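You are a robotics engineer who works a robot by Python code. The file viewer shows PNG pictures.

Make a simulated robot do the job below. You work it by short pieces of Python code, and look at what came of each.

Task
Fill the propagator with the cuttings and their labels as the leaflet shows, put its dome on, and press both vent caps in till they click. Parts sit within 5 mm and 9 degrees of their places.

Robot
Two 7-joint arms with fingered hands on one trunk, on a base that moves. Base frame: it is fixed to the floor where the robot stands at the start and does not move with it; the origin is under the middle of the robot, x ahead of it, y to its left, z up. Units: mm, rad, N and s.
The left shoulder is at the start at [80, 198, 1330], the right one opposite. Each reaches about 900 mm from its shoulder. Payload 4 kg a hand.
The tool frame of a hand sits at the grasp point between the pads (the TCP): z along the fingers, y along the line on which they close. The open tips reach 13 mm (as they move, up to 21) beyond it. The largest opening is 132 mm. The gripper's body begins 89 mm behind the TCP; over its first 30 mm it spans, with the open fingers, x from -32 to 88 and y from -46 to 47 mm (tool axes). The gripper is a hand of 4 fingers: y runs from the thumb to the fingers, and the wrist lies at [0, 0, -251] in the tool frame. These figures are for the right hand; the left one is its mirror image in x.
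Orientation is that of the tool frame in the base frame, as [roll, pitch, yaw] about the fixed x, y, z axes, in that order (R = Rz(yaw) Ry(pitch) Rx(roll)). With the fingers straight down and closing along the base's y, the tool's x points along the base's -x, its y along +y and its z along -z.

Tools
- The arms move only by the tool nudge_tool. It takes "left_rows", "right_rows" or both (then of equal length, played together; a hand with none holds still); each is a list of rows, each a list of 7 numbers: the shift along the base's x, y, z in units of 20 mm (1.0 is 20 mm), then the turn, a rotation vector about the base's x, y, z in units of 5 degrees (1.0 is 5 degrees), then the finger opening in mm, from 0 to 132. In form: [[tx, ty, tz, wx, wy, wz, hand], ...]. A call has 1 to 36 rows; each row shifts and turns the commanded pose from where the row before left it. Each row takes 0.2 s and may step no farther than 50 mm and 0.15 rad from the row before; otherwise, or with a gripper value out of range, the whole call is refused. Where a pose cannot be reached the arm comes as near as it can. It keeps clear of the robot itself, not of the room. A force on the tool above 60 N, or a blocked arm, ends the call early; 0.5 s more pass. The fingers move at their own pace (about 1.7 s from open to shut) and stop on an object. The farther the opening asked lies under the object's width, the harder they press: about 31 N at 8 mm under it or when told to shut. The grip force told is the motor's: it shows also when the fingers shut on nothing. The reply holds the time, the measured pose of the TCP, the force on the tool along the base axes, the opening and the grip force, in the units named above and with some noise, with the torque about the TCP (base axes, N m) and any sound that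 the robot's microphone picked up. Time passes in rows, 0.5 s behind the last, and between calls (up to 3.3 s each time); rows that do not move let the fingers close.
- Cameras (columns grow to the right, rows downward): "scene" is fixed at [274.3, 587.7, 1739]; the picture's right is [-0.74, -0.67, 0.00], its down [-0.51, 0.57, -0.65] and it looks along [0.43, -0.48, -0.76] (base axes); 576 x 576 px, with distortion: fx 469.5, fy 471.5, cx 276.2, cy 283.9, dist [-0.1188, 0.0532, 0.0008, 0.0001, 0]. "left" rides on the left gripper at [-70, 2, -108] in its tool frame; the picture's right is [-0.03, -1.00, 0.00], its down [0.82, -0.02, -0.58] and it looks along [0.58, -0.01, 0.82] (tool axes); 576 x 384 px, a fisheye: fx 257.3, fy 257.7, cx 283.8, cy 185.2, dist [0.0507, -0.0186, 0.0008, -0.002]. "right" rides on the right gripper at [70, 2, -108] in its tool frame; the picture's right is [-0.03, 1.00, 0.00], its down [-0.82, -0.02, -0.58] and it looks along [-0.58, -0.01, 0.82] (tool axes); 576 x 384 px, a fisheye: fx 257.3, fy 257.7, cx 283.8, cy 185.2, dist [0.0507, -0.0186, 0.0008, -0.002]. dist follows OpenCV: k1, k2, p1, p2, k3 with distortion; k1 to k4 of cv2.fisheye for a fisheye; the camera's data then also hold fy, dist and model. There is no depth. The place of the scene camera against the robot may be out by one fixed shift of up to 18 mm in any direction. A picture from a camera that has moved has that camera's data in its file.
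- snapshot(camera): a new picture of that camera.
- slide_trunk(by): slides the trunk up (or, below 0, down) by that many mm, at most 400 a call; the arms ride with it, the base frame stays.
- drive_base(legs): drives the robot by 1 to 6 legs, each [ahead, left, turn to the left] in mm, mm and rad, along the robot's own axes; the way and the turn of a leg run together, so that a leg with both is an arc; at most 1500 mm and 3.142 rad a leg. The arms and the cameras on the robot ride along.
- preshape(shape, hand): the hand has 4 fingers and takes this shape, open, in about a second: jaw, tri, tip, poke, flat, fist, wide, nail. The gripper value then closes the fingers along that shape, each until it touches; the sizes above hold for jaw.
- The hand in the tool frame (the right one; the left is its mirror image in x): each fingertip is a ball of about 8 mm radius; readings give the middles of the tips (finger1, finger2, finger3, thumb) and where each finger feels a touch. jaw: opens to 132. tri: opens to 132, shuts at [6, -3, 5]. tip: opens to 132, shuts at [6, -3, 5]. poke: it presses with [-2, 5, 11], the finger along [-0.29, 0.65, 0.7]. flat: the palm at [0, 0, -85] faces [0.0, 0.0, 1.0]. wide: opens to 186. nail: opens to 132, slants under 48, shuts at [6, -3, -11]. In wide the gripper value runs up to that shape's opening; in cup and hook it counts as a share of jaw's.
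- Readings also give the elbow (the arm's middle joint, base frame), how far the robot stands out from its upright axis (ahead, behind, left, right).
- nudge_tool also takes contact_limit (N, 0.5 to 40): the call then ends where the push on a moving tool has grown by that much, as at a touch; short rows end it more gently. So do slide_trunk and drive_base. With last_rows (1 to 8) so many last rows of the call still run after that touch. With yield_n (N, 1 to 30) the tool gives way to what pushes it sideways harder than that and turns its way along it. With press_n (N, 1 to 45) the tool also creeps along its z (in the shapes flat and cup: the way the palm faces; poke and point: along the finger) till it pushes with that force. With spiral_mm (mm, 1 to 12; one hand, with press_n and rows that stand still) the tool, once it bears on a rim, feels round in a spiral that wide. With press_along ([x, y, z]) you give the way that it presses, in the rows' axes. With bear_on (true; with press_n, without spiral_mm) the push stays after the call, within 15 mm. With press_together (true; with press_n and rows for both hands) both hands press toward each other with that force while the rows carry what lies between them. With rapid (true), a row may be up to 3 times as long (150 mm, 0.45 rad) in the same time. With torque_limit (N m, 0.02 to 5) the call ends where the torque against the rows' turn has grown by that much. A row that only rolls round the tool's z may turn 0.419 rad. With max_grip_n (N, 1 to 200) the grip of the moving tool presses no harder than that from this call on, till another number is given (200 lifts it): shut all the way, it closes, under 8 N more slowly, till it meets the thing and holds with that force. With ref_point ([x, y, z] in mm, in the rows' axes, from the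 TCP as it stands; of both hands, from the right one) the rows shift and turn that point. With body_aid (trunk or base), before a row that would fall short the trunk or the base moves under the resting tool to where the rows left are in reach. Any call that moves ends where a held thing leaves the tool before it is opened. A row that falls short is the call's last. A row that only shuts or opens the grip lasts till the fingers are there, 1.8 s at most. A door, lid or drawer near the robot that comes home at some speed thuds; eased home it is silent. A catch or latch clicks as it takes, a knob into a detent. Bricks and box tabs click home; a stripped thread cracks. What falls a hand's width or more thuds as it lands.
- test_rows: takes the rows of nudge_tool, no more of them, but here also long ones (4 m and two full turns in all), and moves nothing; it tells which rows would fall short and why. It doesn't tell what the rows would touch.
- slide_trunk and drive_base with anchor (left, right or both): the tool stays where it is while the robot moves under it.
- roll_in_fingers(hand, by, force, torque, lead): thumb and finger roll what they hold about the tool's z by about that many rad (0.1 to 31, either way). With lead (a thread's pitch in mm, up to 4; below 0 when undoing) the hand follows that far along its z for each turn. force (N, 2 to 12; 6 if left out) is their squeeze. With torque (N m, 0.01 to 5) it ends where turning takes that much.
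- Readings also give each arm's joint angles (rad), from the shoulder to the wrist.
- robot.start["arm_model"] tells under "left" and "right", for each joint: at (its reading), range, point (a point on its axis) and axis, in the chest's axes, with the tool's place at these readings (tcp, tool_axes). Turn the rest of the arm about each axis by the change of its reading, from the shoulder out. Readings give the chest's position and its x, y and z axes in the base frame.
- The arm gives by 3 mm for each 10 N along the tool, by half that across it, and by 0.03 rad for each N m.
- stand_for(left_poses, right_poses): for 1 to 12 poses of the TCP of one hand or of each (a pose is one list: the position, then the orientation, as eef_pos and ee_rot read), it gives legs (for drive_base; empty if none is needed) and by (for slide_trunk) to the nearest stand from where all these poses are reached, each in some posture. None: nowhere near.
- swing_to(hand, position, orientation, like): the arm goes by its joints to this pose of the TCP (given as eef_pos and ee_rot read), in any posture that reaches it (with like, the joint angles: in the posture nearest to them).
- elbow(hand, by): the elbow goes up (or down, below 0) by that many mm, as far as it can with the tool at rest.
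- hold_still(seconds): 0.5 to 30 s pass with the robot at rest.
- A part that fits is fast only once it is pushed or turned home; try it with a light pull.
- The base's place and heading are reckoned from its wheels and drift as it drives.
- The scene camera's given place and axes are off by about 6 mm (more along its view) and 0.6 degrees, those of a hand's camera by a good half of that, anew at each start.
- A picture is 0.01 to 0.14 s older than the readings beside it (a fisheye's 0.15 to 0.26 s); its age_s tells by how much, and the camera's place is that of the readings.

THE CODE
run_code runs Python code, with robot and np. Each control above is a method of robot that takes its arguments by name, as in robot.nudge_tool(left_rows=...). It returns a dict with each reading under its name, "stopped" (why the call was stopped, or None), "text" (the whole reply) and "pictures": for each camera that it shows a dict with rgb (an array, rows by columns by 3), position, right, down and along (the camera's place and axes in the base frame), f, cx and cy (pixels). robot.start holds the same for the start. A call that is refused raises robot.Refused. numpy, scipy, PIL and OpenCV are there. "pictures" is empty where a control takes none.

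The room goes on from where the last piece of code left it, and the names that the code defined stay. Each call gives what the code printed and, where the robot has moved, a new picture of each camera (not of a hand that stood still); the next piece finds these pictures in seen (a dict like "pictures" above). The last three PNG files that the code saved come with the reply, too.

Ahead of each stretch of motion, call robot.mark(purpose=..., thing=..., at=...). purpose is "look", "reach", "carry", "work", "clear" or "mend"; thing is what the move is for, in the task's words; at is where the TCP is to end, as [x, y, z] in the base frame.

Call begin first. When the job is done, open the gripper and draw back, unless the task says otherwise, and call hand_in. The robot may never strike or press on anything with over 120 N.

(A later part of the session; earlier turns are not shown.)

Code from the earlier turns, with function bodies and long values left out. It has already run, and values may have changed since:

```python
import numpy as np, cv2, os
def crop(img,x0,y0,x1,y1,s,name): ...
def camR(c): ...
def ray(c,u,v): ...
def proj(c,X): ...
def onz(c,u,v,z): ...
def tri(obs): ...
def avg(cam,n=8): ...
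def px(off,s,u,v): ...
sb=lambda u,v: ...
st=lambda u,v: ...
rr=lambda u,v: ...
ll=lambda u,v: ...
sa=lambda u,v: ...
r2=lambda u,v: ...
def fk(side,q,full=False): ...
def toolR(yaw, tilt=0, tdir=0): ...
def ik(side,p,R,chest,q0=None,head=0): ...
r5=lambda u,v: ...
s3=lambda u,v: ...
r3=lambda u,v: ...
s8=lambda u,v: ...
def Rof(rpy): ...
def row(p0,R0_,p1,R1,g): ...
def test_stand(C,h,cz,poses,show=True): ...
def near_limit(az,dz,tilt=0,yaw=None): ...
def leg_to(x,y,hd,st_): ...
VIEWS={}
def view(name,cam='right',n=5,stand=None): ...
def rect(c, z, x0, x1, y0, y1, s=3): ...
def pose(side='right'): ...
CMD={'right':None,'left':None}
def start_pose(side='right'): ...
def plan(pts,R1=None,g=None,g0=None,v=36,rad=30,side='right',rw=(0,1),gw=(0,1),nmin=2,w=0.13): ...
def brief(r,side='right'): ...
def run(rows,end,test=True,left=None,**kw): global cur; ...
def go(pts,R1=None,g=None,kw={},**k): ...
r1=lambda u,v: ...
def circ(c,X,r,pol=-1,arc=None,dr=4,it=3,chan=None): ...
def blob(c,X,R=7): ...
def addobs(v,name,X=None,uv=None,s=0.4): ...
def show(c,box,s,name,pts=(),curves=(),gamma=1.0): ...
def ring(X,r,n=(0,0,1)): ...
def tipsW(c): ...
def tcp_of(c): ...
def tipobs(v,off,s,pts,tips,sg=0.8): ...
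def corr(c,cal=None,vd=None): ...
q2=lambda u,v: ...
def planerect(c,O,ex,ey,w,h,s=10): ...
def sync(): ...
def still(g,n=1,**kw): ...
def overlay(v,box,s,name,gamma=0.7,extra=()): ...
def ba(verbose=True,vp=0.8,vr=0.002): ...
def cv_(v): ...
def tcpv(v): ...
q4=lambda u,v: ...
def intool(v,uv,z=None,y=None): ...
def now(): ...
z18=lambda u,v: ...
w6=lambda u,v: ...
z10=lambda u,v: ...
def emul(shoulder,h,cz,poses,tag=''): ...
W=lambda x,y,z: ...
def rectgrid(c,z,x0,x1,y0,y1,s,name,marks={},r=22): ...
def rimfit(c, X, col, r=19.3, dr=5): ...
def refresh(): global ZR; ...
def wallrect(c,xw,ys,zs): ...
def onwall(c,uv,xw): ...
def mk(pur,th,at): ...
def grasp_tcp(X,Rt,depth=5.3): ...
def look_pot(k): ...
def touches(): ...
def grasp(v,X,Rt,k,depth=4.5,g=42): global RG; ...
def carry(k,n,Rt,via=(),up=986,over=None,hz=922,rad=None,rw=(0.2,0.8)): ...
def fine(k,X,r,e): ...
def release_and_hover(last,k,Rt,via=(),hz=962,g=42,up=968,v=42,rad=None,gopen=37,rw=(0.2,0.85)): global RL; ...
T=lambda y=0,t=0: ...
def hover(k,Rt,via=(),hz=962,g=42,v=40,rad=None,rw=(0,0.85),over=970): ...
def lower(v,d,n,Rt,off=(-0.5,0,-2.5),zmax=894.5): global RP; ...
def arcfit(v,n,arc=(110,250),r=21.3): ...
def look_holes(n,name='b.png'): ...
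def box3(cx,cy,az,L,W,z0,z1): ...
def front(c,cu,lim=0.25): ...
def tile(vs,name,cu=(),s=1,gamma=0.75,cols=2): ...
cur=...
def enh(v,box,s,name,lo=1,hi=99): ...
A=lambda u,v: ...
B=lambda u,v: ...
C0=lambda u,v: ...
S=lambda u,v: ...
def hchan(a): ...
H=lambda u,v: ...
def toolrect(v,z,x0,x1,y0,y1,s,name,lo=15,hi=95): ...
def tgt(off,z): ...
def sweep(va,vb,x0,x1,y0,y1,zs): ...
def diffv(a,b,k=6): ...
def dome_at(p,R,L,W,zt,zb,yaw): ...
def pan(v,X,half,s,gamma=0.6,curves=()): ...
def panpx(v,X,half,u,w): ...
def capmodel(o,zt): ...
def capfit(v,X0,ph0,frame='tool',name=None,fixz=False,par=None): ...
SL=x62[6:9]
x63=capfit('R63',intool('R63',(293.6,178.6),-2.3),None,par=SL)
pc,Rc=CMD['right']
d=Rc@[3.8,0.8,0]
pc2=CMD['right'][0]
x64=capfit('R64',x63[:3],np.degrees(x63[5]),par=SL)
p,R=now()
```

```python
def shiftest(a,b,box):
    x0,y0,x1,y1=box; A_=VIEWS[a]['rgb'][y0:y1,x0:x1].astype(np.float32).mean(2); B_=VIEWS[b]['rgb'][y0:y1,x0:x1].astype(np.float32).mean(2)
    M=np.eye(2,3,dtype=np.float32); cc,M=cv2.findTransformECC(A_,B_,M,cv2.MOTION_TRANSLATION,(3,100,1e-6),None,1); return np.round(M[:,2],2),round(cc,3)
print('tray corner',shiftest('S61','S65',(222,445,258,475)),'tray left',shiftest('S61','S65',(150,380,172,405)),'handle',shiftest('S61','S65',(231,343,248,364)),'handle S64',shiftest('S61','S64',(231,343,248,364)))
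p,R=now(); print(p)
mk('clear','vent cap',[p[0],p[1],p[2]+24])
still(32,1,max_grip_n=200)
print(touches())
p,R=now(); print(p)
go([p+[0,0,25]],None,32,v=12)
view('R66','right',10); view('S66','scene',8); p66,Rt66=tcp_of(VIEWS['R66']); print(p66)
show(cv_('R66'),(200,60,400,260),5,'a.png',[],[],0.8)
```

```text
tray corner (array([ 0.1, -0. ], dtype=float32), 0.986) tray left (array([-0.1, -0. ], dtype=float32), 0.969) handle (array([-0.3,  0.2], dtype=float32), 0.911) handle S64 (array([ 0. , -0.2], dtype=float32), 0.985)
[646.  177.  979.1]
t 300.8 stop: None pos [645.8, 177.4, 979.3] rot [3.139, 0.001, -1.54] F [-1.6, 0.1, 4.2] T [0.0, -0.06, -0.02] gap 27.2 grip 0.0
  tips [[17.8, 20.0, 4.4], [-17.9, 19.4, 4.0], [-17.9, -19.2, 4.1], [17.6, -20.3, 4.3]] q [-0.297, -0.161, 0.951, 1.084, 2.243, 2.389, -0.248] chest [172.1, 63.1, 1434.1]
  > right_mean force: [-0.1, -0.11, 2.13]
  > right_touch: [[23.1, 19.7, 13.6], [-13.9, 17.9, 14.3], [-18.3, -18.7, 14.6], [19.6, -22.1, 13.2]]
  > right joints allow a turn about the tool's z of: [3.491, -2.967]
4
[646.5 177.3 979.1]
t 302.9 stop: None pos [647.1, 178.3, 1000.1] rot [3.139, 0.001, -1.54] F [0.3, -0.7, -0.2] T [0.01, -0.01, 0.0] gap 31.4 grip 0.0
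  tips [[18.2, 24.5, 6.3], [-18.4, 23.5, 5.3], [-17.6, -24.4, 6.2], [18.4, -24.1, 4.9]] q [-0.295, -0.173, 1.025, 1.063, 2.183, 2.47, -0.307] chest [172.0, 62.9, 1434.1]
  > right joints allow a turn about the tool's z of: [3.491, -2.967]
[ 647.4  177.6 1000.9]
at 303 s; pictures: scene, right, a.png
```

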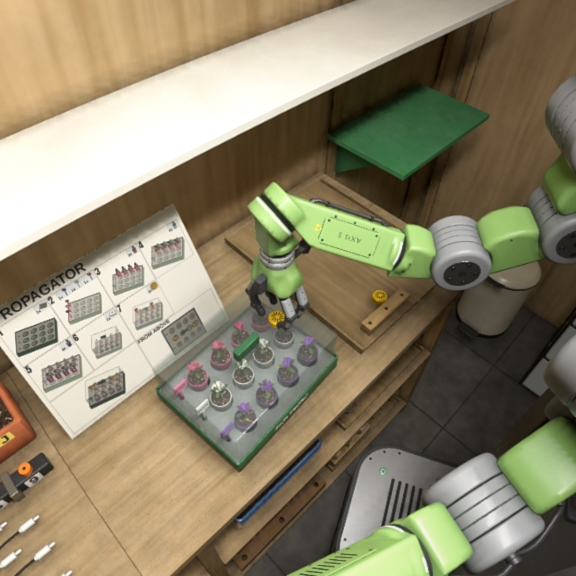

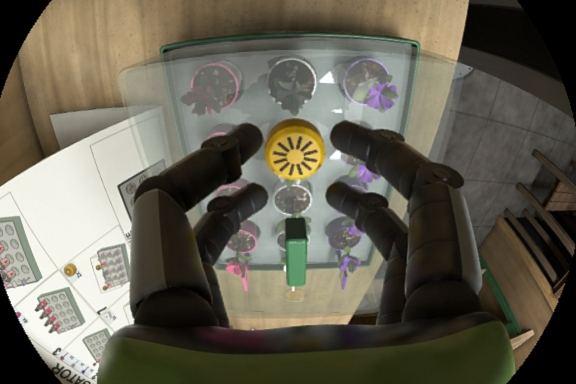

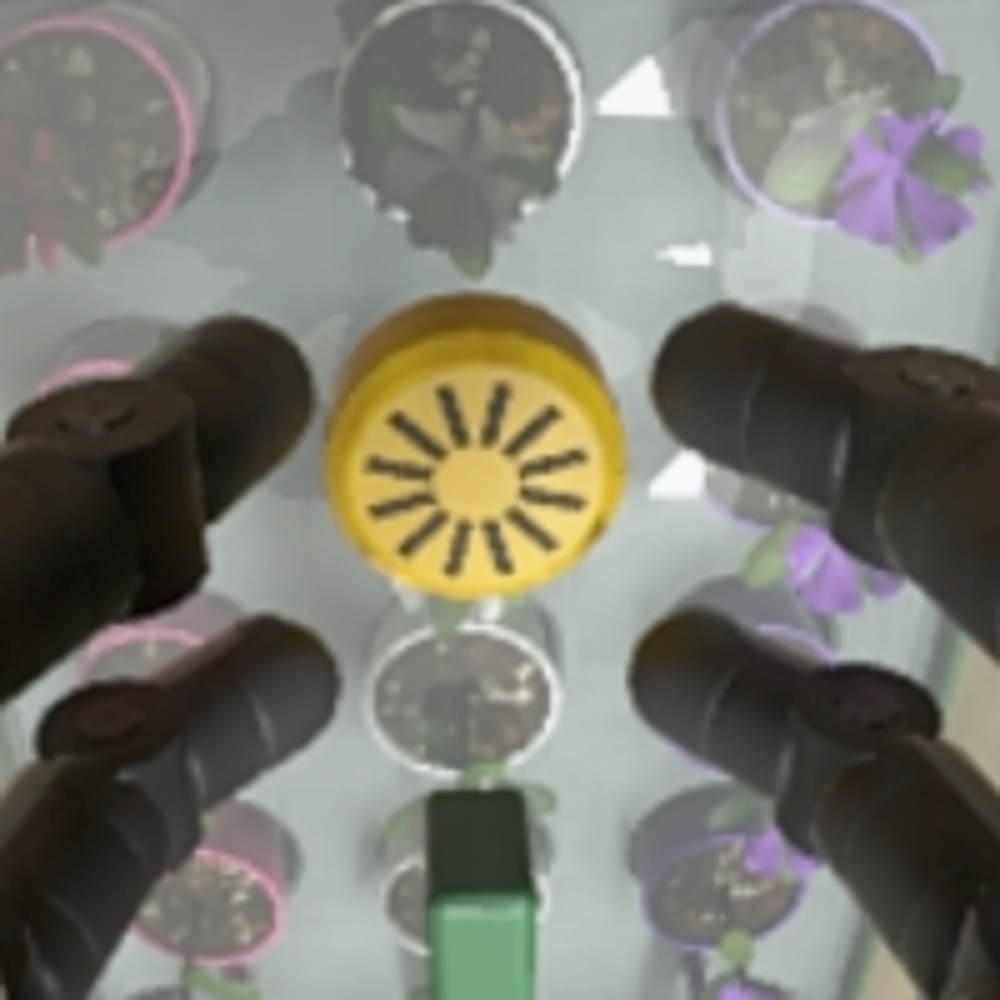

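```python
x66=capfit('R66',intool('R66',px((200,60),5,476,481),18.5),None,par=SL)
X66=p66+Rt66@x66[:3]; print(X66)
for z in (34,36,38): print(z,'handle near-bottom',intool('R66',px((200,60),5,477,788),z))
show(cv_('S66'),(240,280,320,360),12,'a.png',[],[],0.8)
```

```text
R66 centre [ 0.2 -0.7 18.4] tilt about x,y [0.2 0.1] par  cost 0.0121
[648.  177.5 982.4]
34 handle near-bottom [-60.   -0.2  34. ]
36 handle near-bottom [-61.9  -0.1  36. ]
38 handle near-bottom [-63.7  -0.1  38. ]
at 303 s; pictures: a.png
```

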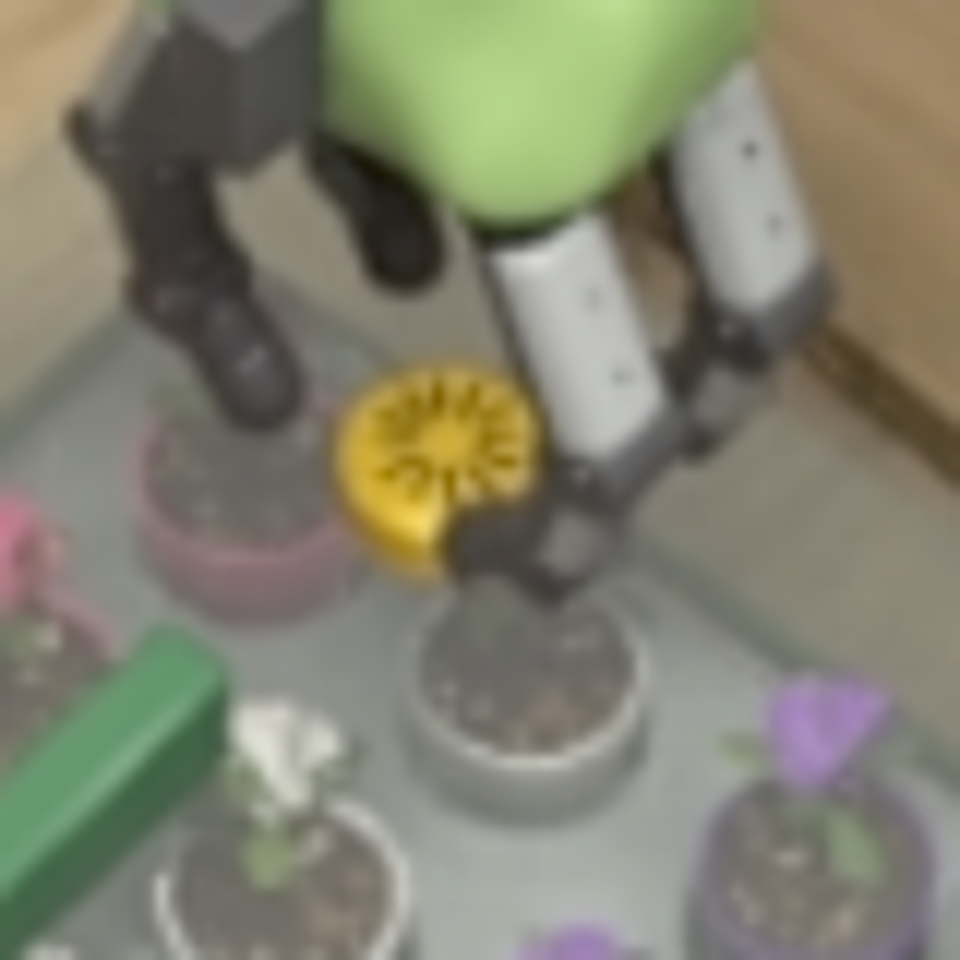

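```python
p,R=now(); d=R@[-18.0,-0.7,0]; print(p,d)
mk('work','vent cap',p+d+[0,0,-8])
go([p+d],None,0,v=8,gw=(0,0.5))
print(touches())
still(0,7,press_n=24)
view('R67','right',10); view('S67','scene',8); p67,Rt67=tcp_of(VIEWS['R67']); print(p67)
show(cv_('R67'),(200,60,400,260),5,'a.png',[],[],0.8)
```

```text
[ 647.3  177.9 1000.5] [ 0.1 18.   0. ]
t 304.4 stop: None pos [644.6, 194.7, 1001.3] rot [3.14, 0.001, -1.537] F [-0.2, -1.3, 0.5] T [-0.01, 0.0, 0.0] gap 0.3 grip 5.2
  tips [[17.8, 8.6, 5.4], [-18.7, 8.6, 5.6], [-17.8, -5.8, 6.2], [17.9, -8.2, 5.1]] q [-0.328, -0.119, 0.993, 1.037, 2.19, 2.461, -0.269] chest [172.0, 63.0, 1434.1]
  > right joints allow a turn about the tool's z of: [3.491, -2.967]
0
t 305.9 stop: None pos [645.3, 195.2, 994.1] rot [-3.134, -0.004, -1.542] F [-3.7, -4.1, 24.7] T [-0.46, 0.03, -0.07] gap 0.3 grip 31.2
  tips [[17.9, 5.1, 3.6], [-18.9, 4.7, 4.4], [-18.3, -4.5, 4.5], [18.7, -3.9, 3.3]] q [-0.332, -0.099, 0.949, 1.042, 2.21, 2.421, -0.236] chest [168.5, 60.7, 1433.5]
  > right_mean force: [-1.96, -2.6, 14.2]
  > right joints allow a turn about the tool's z of: [3.491, -2.967]
  > heard: snap
[647.2 196.1 994. ]
at 306 s; pictures: scene, right, a.png
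```

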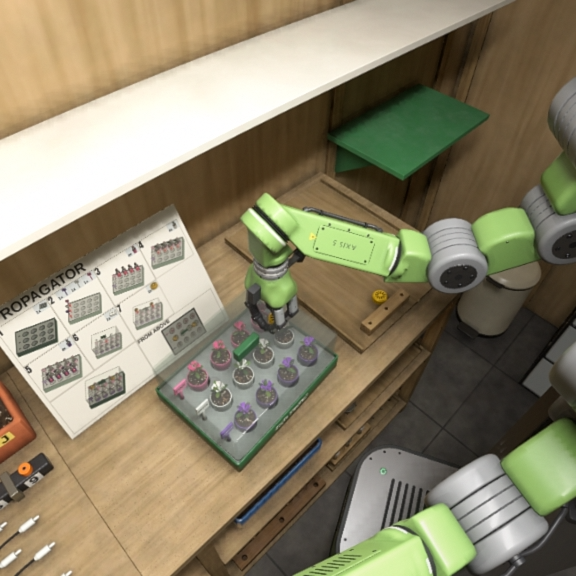

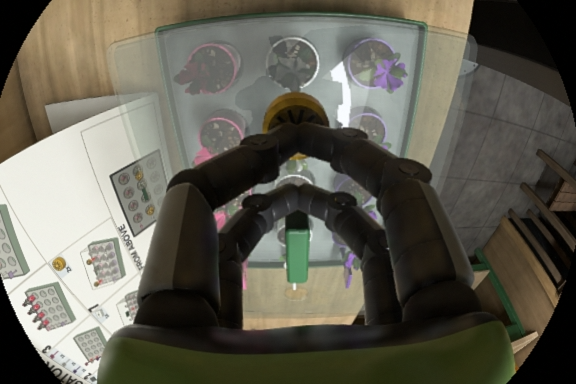

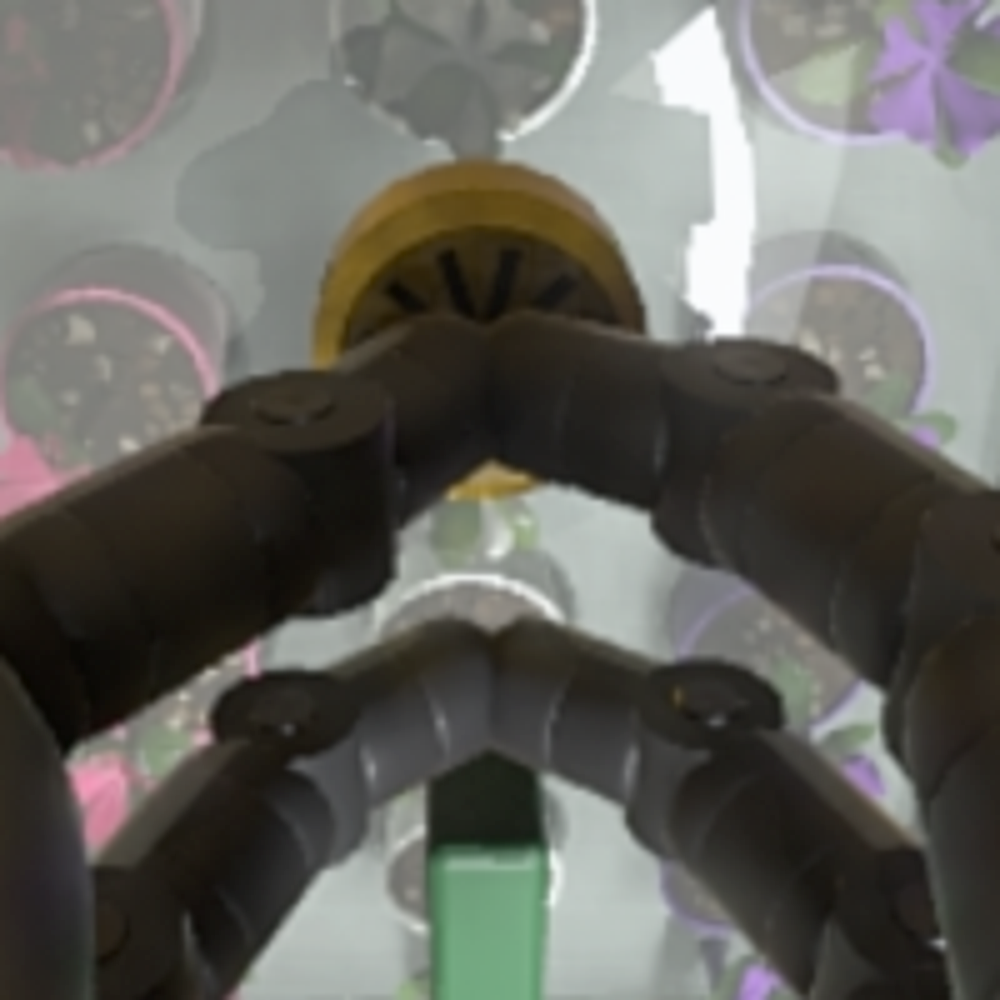

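```python
p,R=now(); print(p)
mk('clear','vent cap',[p[0],p[1]-15,1022])
go([p+[0,0,18],p+[0,-15,32]],None,52,v=14,rad=10,gw=(0.35,1))
view('R68','right',10); view('S68','scene',8); p68,Rt68=tcp_of(VIEWS['R68']); print(p68,CMD['right'][0])
z0=p68[2]-980; X=(np.array([648,177.5,980])-p68)@Rt68
x68=capfit('R68',X,None,par=SL); print(p68+Rt68@x68[:3])
show(cv_('R68'),(200,40,400,300),4,'a.png',[],[],0.8)
print('cap S66->S68',shiftest('S66','S68',(268,310,279,322)))
show(cv_('S68'),(240,280,320,360),12,'b.png',[],[],0.8)
```

```text
[646.3 195.6 994.1]
t 307.4 stop: None pos [648.5, 181.0, 1013.1] rot [3.14, 0.001, -1.54] F [0.3, -0.4, -0.6] T [-0.02, 0.0, -0.02] gap 41.3 grip 0.1
  tips [[17.7, 28.2, 5.0], [-18.4, 27.9, 5.4], [-18.1, -28.2, 4.7], [17.5, -29.7, 4.7]] q [-0.298, -0.175, 1.063, 1.049, 2.147, 2.517, -0.34] chest [172.4, 64.2, 1433.5]
  > right joints allow a turn about the tool's z of: [3.491, -2.967]
[ 647.7  180.4 1013.1] [ 646.3  180.6 1026.1]
R68 centre [ 2.6 -0.4 31.9] tilt about x,y [-0.3  0.6] par  cost 0.0391
[648.  178.  981.2]
cap S66->S68 (array([-0.1,  0.5], dtype=float32), 0.866)
at 307 s; pictures: scene, right, a.png, b.png
```

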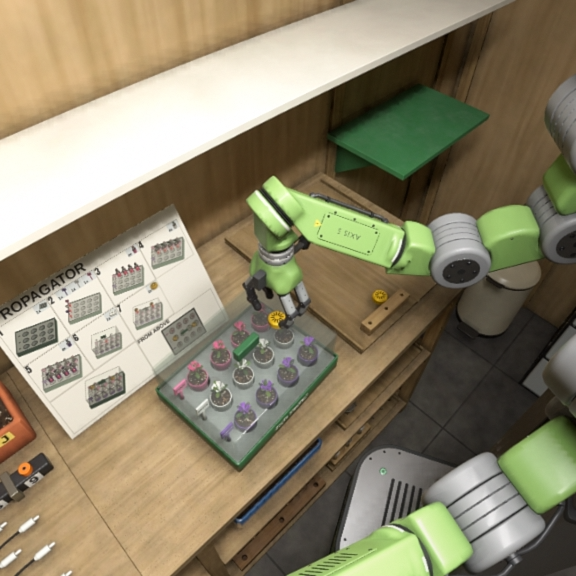

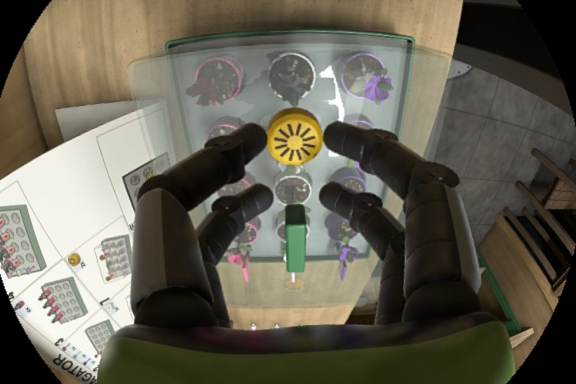

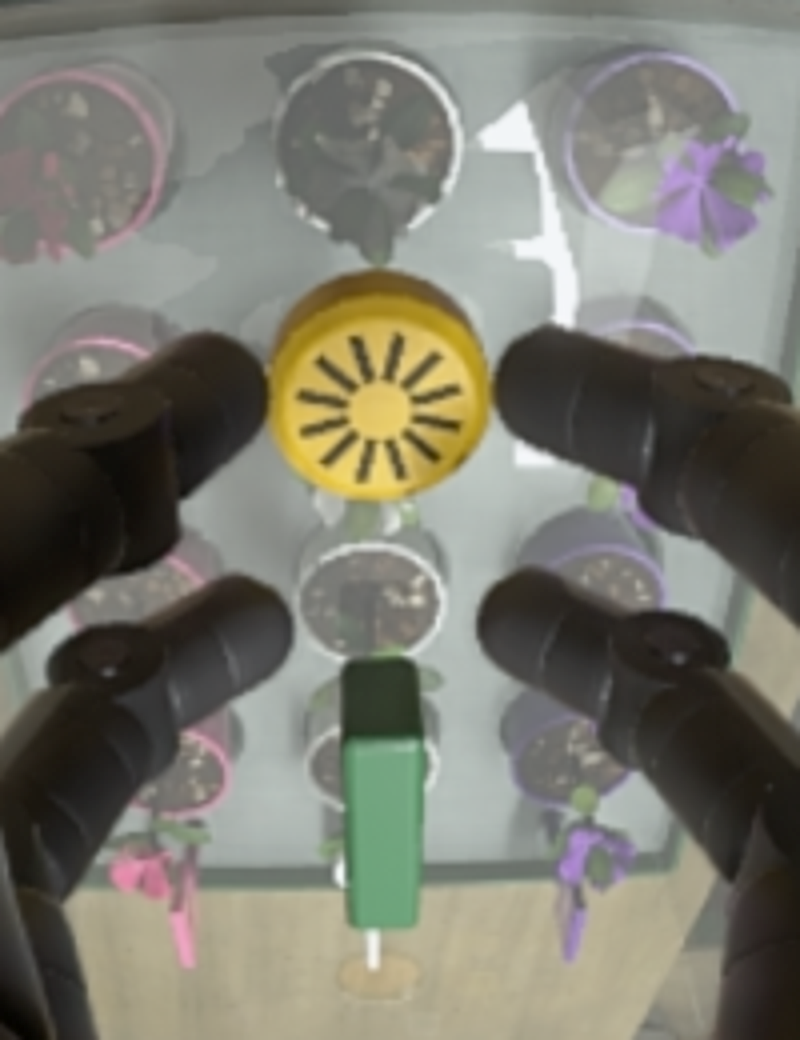

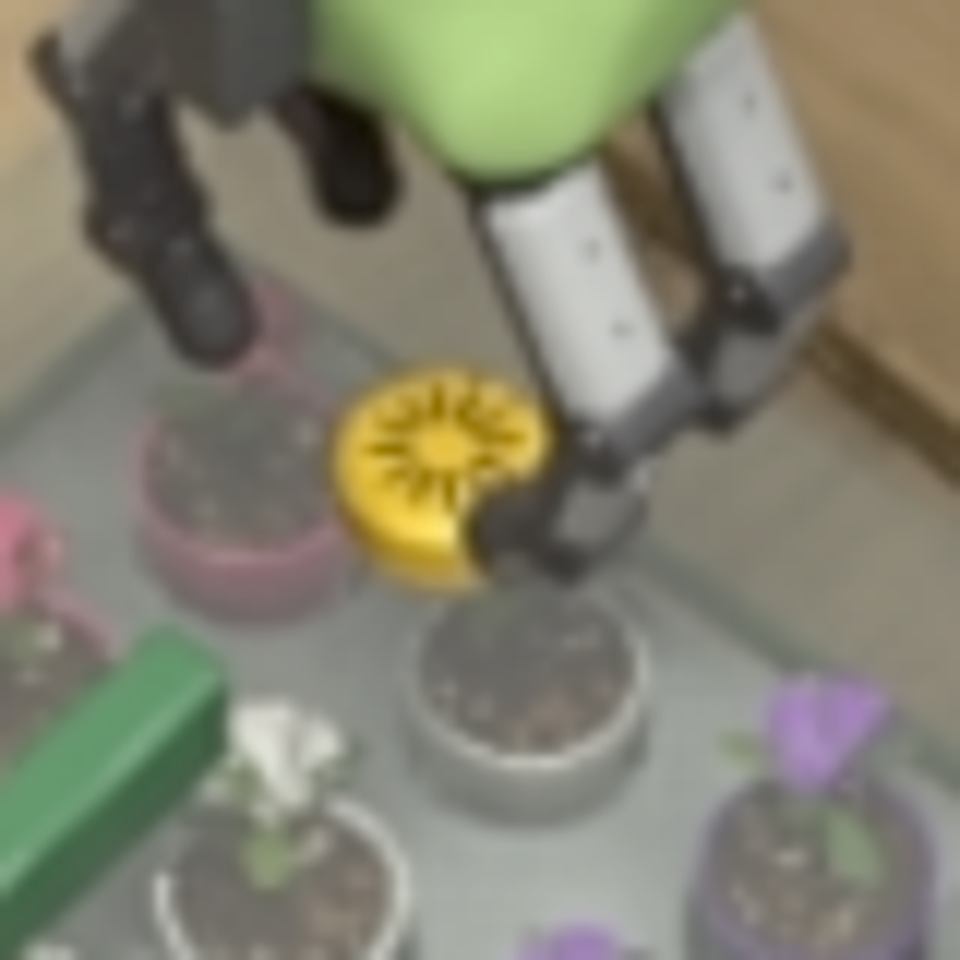

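```python
p,R=now(); print(p)
Rn=toolR(-5); T=np.array([566,-94.8,902.])-Rn@[18.2,0,0]; print(T)
mk('reach','vent cap',[T[0],T[1],868])
go([(622,70,1008),(T[0]+2,T[1]+8,935),T],Rn,54,v=34,rad=[50,22],rw=(0.05,0.85))
view('R69','right',10); view('S69','scene',8); p69,Rt69=tcp_of(VIEWS['R69']); print(p69)
X=(np.array([566,-94.8,870])-p69)@Rt69
x69=capfit('R69',X,None,par=SL); X69=p69+Rt69@x69[:3]; print(X69)
show(cv_('R69'),(200,0,400,200),5,'a.png',[],[ring(X69,15)],0.8)
```

```text
[ 648.1  180.7 1013.1]
[584.1 -96.4 902. ]
t 312.2 stop: None pos [582.8, -97.2, 902.5] rot [-3.138, -0.002, 3.052] F [-0.2, -0.3, -0.3] T [0.01, 0.01, -0.02] gap 53.0 grip 0.1
  tips [[17.9, 34.5, 4.9], [-18.2, 33.7, 4.9], [-17.4, -33.4, 3.8], [17.5, -34.8, 5.4]] q [0.412, -0.522, 0.553, 1.78, 2.309, 2.281, 0.806] chest [171.4, 62.9, 1427.6]
  > right joints allow a turn about the tool's z of: [2.269, -2.618]
[582.4 -96.8 901.8]
R69 centre [22.4 -0.2 15.3] tilt about x,y [15.2 20.3] par  cost 0.2676
[560.  -95.  886.5]
at 312 s; pictures: scene, right, a.png
```

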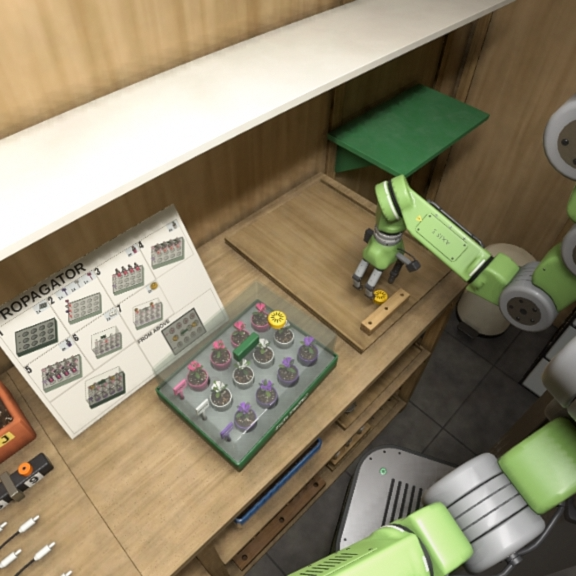

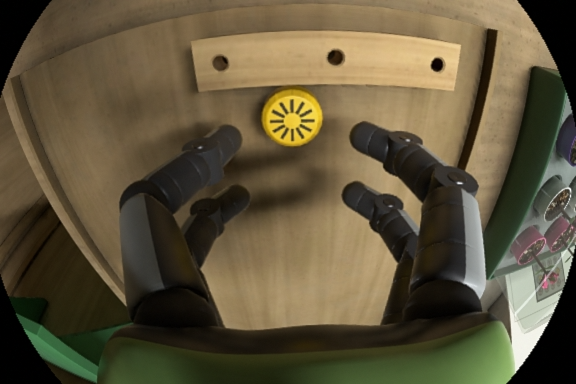

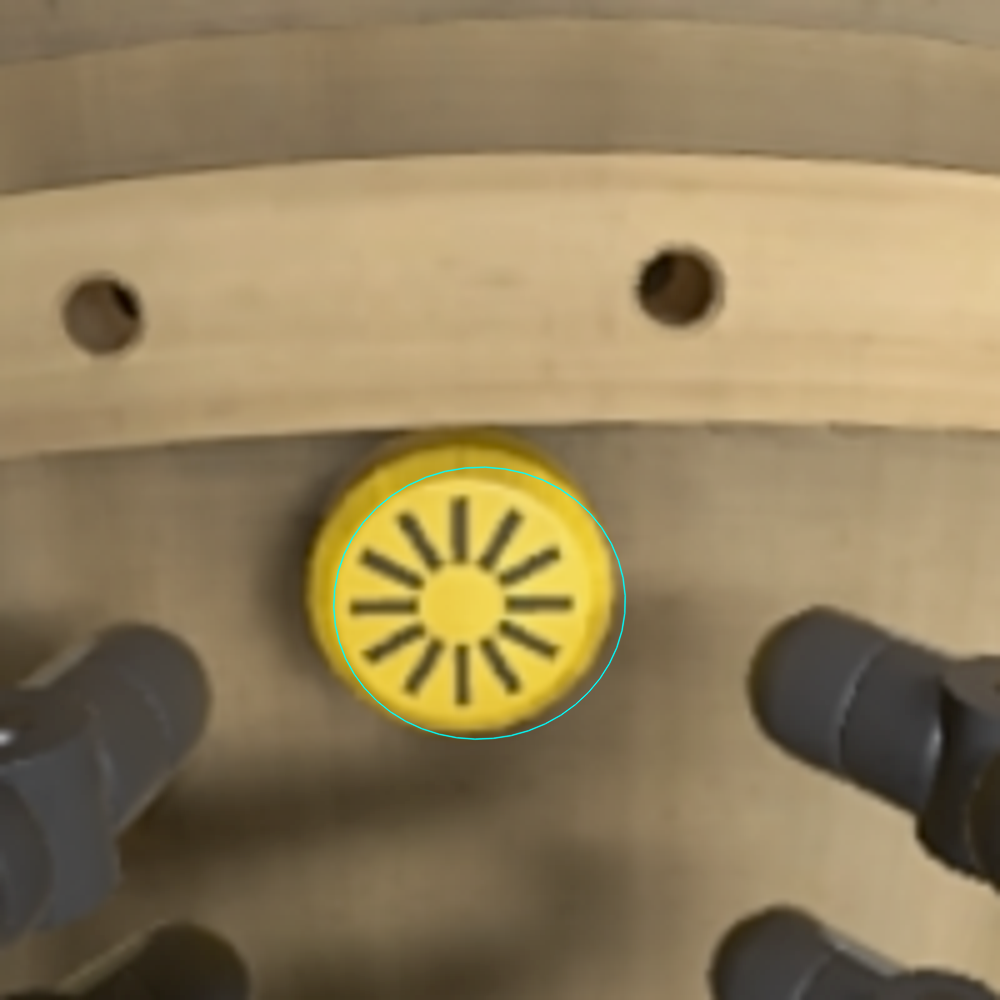

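```python
x69=capfit('R69',intool('R69',px((200,0),5,462,606),32),None,par=SL); X69=p69+Rt69@x69[:3]; print(X69)
assert abs(X69[2]-870)<2.5 and np.abs(np.degrees(x69[3:5])).max()<3
d=Rt69@(x69[:3]-[17.8,0,-0.9]); print(d)
pc,Rc=CMD['right']
go([pc+d*[1,1,0.35],pc+d],None,48,kw=dict(contact_limit=4),v=9,rad=8)
if not cur['stopped']:
    still(0,1,max_grip_n=24)
view('R70','right',8); print(tcp_of(VIEWS['R70'])[0])
x70=capfit('R70',np.array([17.8,0,-0.9]),None,par=SL)
show(cv_('R70'),(200,40,400,240),5,'a.png',[],[],0.8)
```

```text
R69 centre [17.5 -1.9 29.5] tilt about x,y [-0.4  0.1] par  cost 0.0104
[564.8 -97.2 872.3]
[  0.2  -2.  -30.4]
t 314.0 stop: None pos [582.8, -98.6, 872.4] rot [-3.138, -0.004, 3.052] F [0.8, -0.1, -0.6] T [-0.02, 0.01, 0.0] gap 48.4 grip 0.0
  tips [[18.0, 32.6, 5.1], [-16.9, 32.4, 4.6], [-18.6, -31.8, 4.5], [17.5, -33.2, 5.5]] q [0.419, -0.483, 0.473, 1.742, 2.391, 2.152, 0.881] chest [171.4, 62.9, 1427.6]
  > right joints allow a turn about the tool's z of: [2.094, -3.84]
t 315.3 stop: None pos [582.8, -98.6, 872.6] rot [-3.138, -0.002, 3.052] F [-0.4, -0.1, 0.7] T [0.0, 0.01, 0.02] gap 26.1 grip 0.0
  tips [[17.8, 28.0, 6.6], [-18.2, 16.2, 4.6], [-18.1, -16.4, 4.5], [17.8, -24.2, 6.1]] q [0.419, -0.483, 0.473, 1.742, 2.391, 2.152, 0.881] chest [171.4, 62.9, 1427.6]
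  > right_mean force: [-0.05, -0.02, 0.15]
  > right_touch: [-, -, -, [18.7, -17.7, 6.4]]
  > right joints allow a turn about the tool's z of: [2.094, -3.84]
[583.6 -99.2 871.8]
R70 centre [ 43.9  -6.5 -60.3] tilt about x,y [27.7 27.9] par  cost 0.1647
at 315 s; pictures: scene, right, a.png
```

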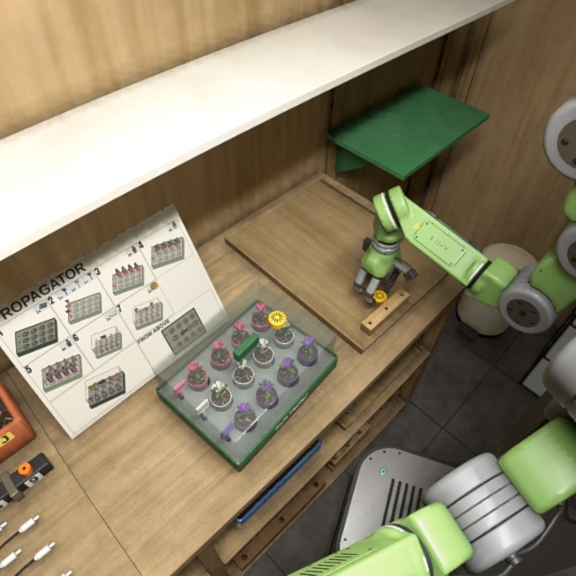

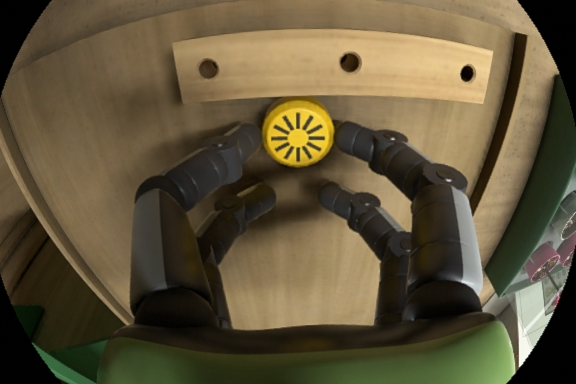

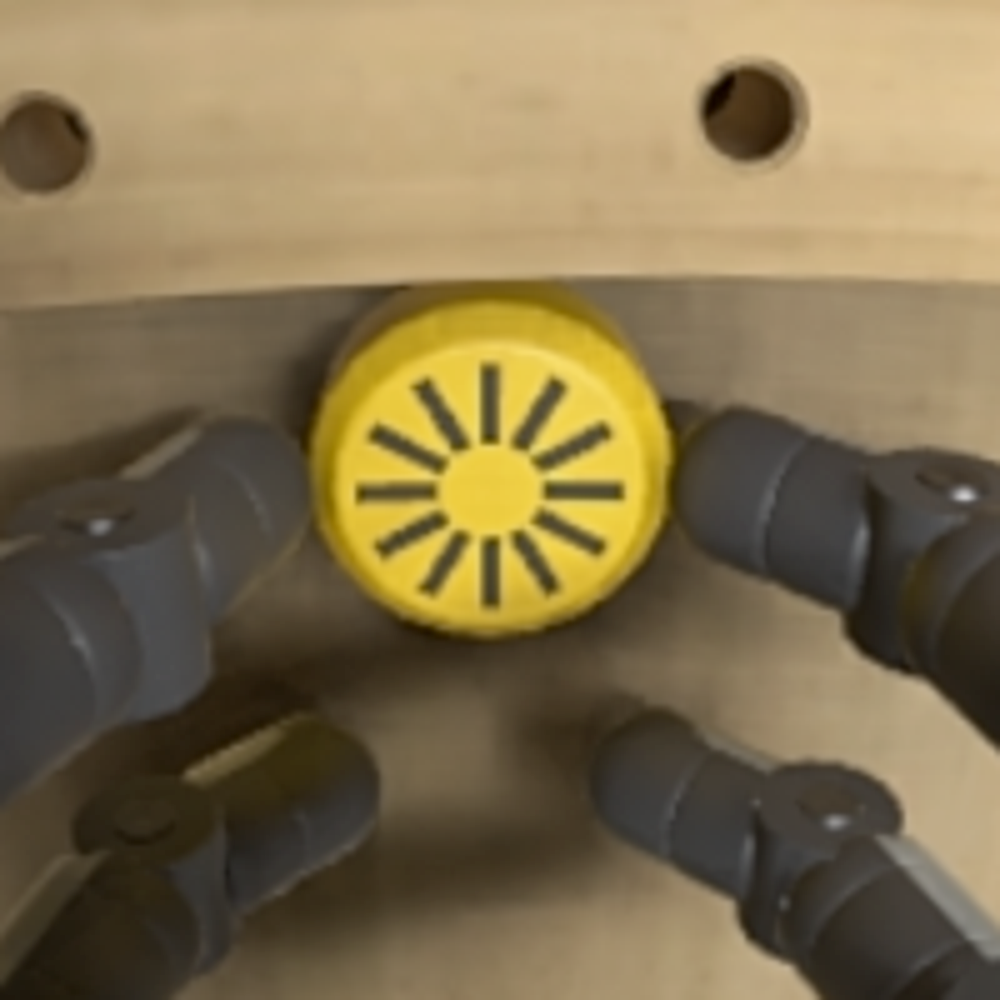

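```python
cur=robot.hold_still(seconds=0.5); brief(cur)
view('R70','right',8); print(tcp_of(VIEWS['R70'])[0])
x70=capfit('R70',intool('R70',px((200,40),5,490,490),-0.9),None,par=SL)
show(cv_('R70'),(200,40,400,240),5,'a.png',[],[],0.8)
```

```text
t 315.8 stop: None pos [582.8, -98.6, 872.7] rot [-3.138, -0.002, 3.052] F [0.1, 0.0, 0.2] T [0.0, 0.02, -0.03] gap 20.5 grip 3.5
  tips [[17.8, 28.0, 6.6], [-17.8, 7.9, 5.9], [-18.1, -8.9, 5.2], [17.8, -24.2, 6.1]] q [0.419, -0.483, 0.473, 1.742, 2.391, 2.152, 0.881] chest [171.4, 62.9, 1427.6]
  > right_mean force: [0.07, -0.24, -0.12]
  > right_touch: [[18.4, 19.0, 6.4], -, -, [18.7, -16.6, 6.3]]
[583.6 -99.2 871.9]
R70 centre [19.2  0.7  2.1] tilt about x,y [-0.1  0.1] par  cost 0.012
at 316 s; pictures: scene, right, a.png
```

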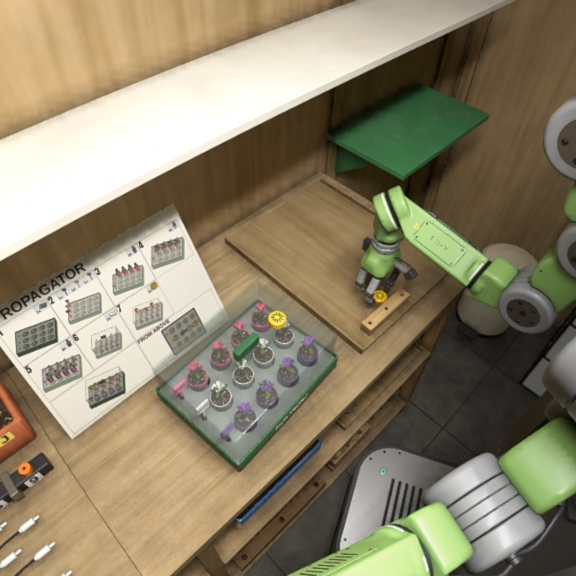

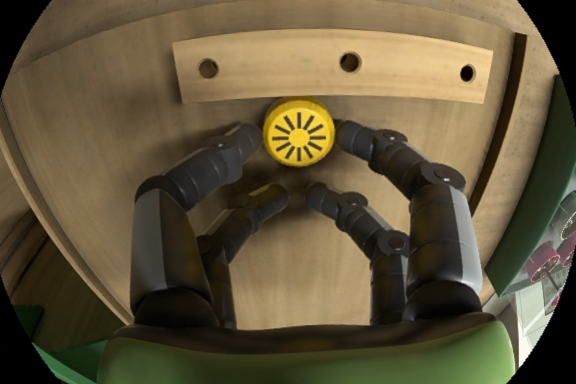

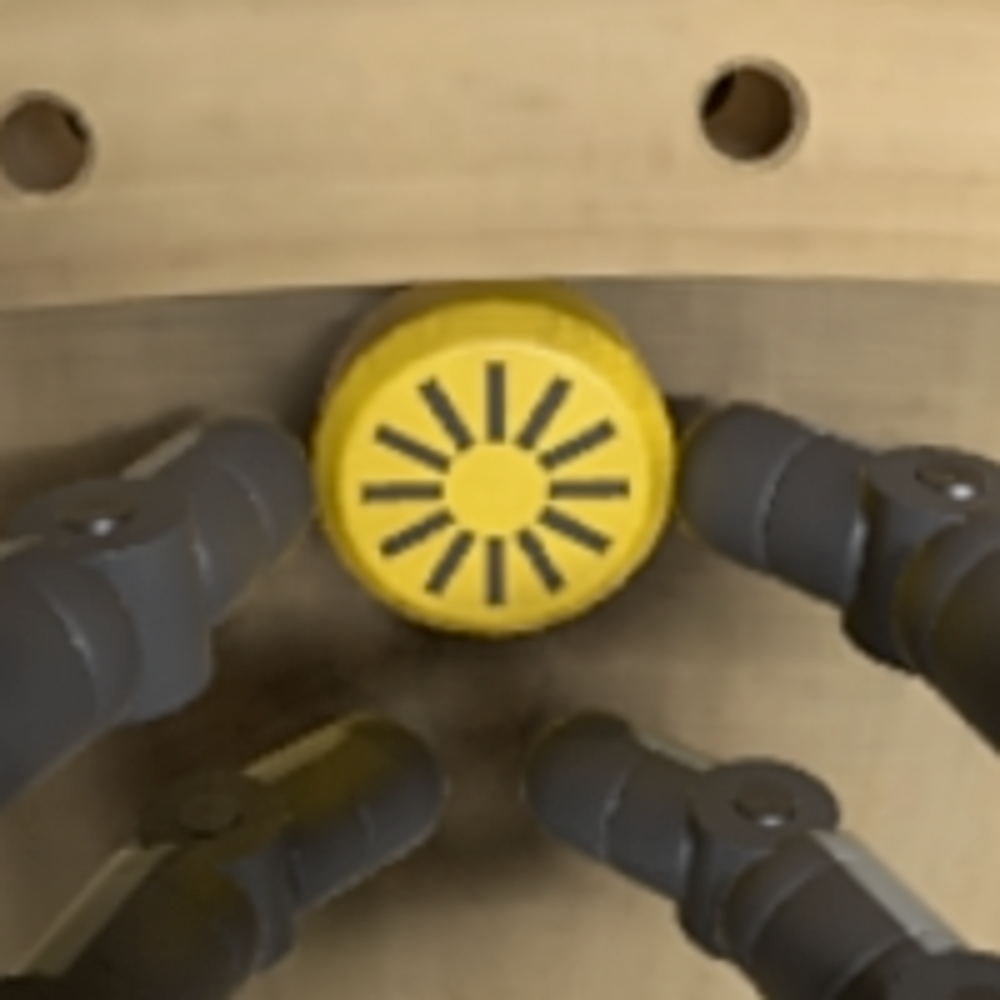

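```python
cur=robot.hold_still(seconds=0.6); brief(cur)
view('R71','right',8); print(tcp_of(VIEWS['R71'])[0])
x71=capfit('R71',x70[:3],np.degrees(x70[5]),par=SL)
show(cv_('R71'),(200,40,400,240),5,'a.png',[],[],0.8)
```

```text
t 316.4 stop: None pos [582.8, -98.6, 872.5] rot [-3.138, -0.002, 3.052] F [0.4, -0.2, 0.0] T [0.0, 0.02, 0.0] gap 21.0 grip 22.0
  tips [[18.2, 23.6, 4.8], [-17.8, 4.0, 3.1], [-17.4, -4.4, 2.7], [18.5, -21.7, 3.6]] q [0.419, -0.483, 0.473, 1.742, 2.391, 2.152, 0.881] chest [171.4, 62.9, 1427.6]
  > right_mean force: [-0.1, 0.04, 0.06]
  > right_touch: [[18.5, 18.7, 4.4], -, -, [19.9, -17.8, 4.8]]
[583.5 -99.2 871.7]
R71 centre [19.8  0.3  0.7] tilt about x,y [-0.5 -0.1] par  cost 0.0115
at 316 s; pictures: scene, a.png
```

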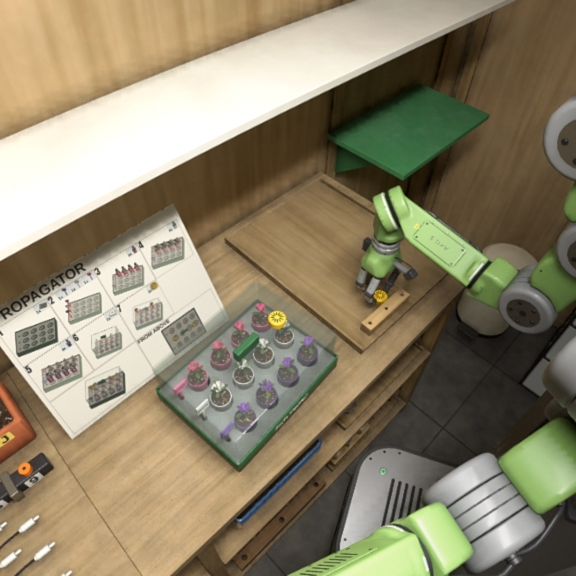

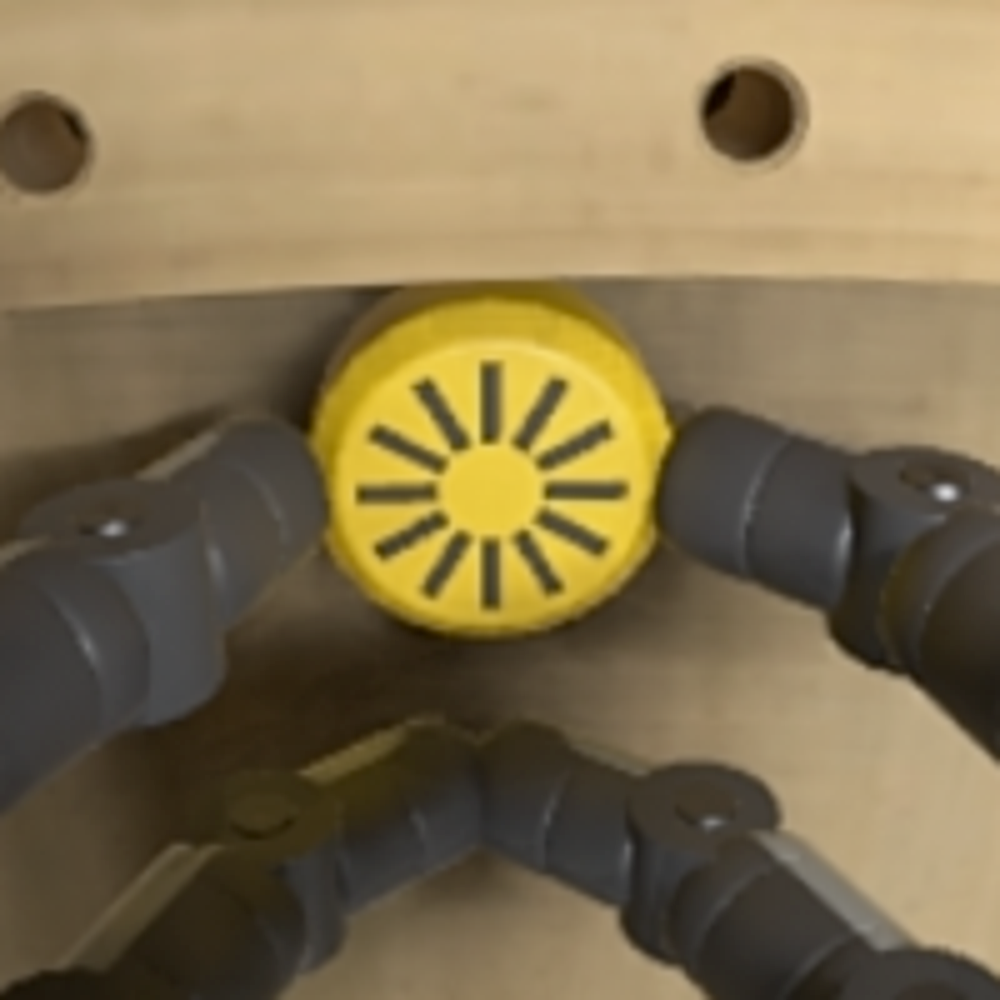

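```python
pc,Rc=CMD['right']
mk('carry','vent cap',[660,359,978])
go([pc+[1,0,18]],None,0,v=10)
view('R72','right',8); print(tcp_of(VIEWS['R72'])[0])
x72=capfit('R72',x71[:3],np.degrees(x71[5]),par=SL)
show(cv_('R72'),(200,40,400,240),5,'a.png',[],[],0.8)
```

```text
t 317.7 stop: None pos [583.2, -98.5, 889.5] rot [-3.138, -0.002, 3.052] F [0.1, -0.6, 0.2] T [-0.01, 0.03, 0.0] gap 21.2 grip 24.2
  tips [[18.2, 23.6, 4.8], [-17.8, 4.0, 3.1], [-17.4, -4.4, 2.7], [17.0, -20.5, 3.8]] q [0.424, -0.503, 0.517, 1.763, 2.344, 2.227, 0.831] chest [171.5, 62.9, 1427.6]
  > right_touch: [[18.4, 18.9, 5.2], -, -, [19.1, -17.1, 4.5]]
  > right joints allow a turn about the tool's z of: [2.269, -3.316]
[ 584.1 -100.7  889.3]
R72 centre [19.8  0.7  0.7] tilt about x,y [-0.  -0.1] par  cost 0.0106
at 318 s; pictures: scene, right, a.png
```

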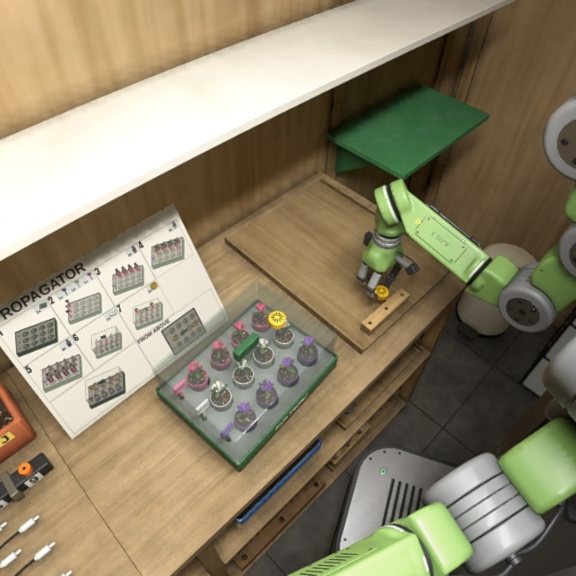

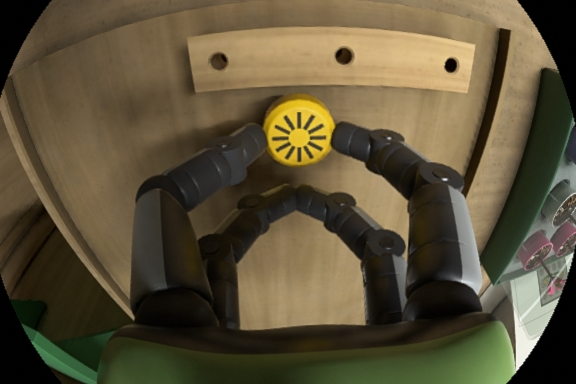

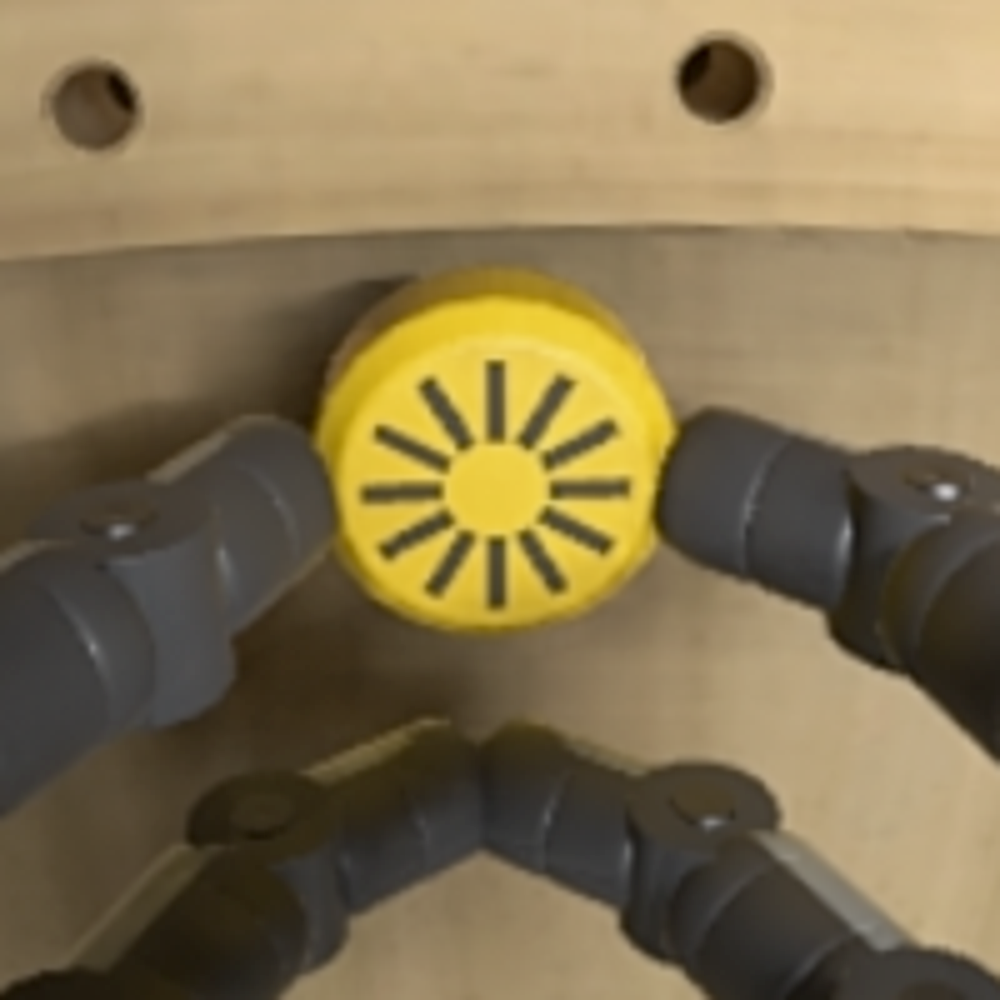

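```python
pc,Rc=CMD['right']
go([(592,-75,918),(625,50,1018),(658,220,1030),(662,358.4,1026)],toolR(1.8),0,v=36,rad=[15,45,50])
view('R73','right',20); view('S73','scene',8); p73,Rt73=tcp_of(VIEWS['R73']); print(p73,np.degrees(np.arctan2(-Rt73[1,0],-Rt73[0,0])))
x73=capfit('R73',x72[:3],np.degrees(x72[5]),par=SL)
zt=int(round(p73[2]-965)); print(zt)
toolrect('R73',zt,-100,85,-215,75,4,'a.png',15,97)
toolrect('R73',zt,5,50,-25,25,20,'b.png',10,90)
```

```text
t 322.3 stop: None pos [659.7, 358.2, 1026.3] rot [3.139, -0.001, -3.117] F [0.3, 0.3, 0.1] T [0.01, 0.0, 0.03] gap 21.2 grip 24.2
  tips [[18.3, 23.2, 4.7], [-17.8, 4.0, 3.1], [-17.4, -4.4, 2.7], [17.0, -20.5, 3.8]] q [-0.532, 0.693, 0.176, 1.019, 2.224, 2.416, 1.548] chest [173.6, 64.1, 1428.5]
  > right_touch: [[19.0, 19.1, 4.5], -, -, [19.0, -17.2, 3.3]]
  > right joints allow a turn about the tool's z of: [1.396, -4.712]
[ 659.8  358.3 1025.6] 1.3691375040444875
R73 centre [20.1  0.6  0.9] tilt about x,y [-0.5  0.2] par  cost 0.0087
61
at 322 s; pictures: scene, right, a.png, b.png
```

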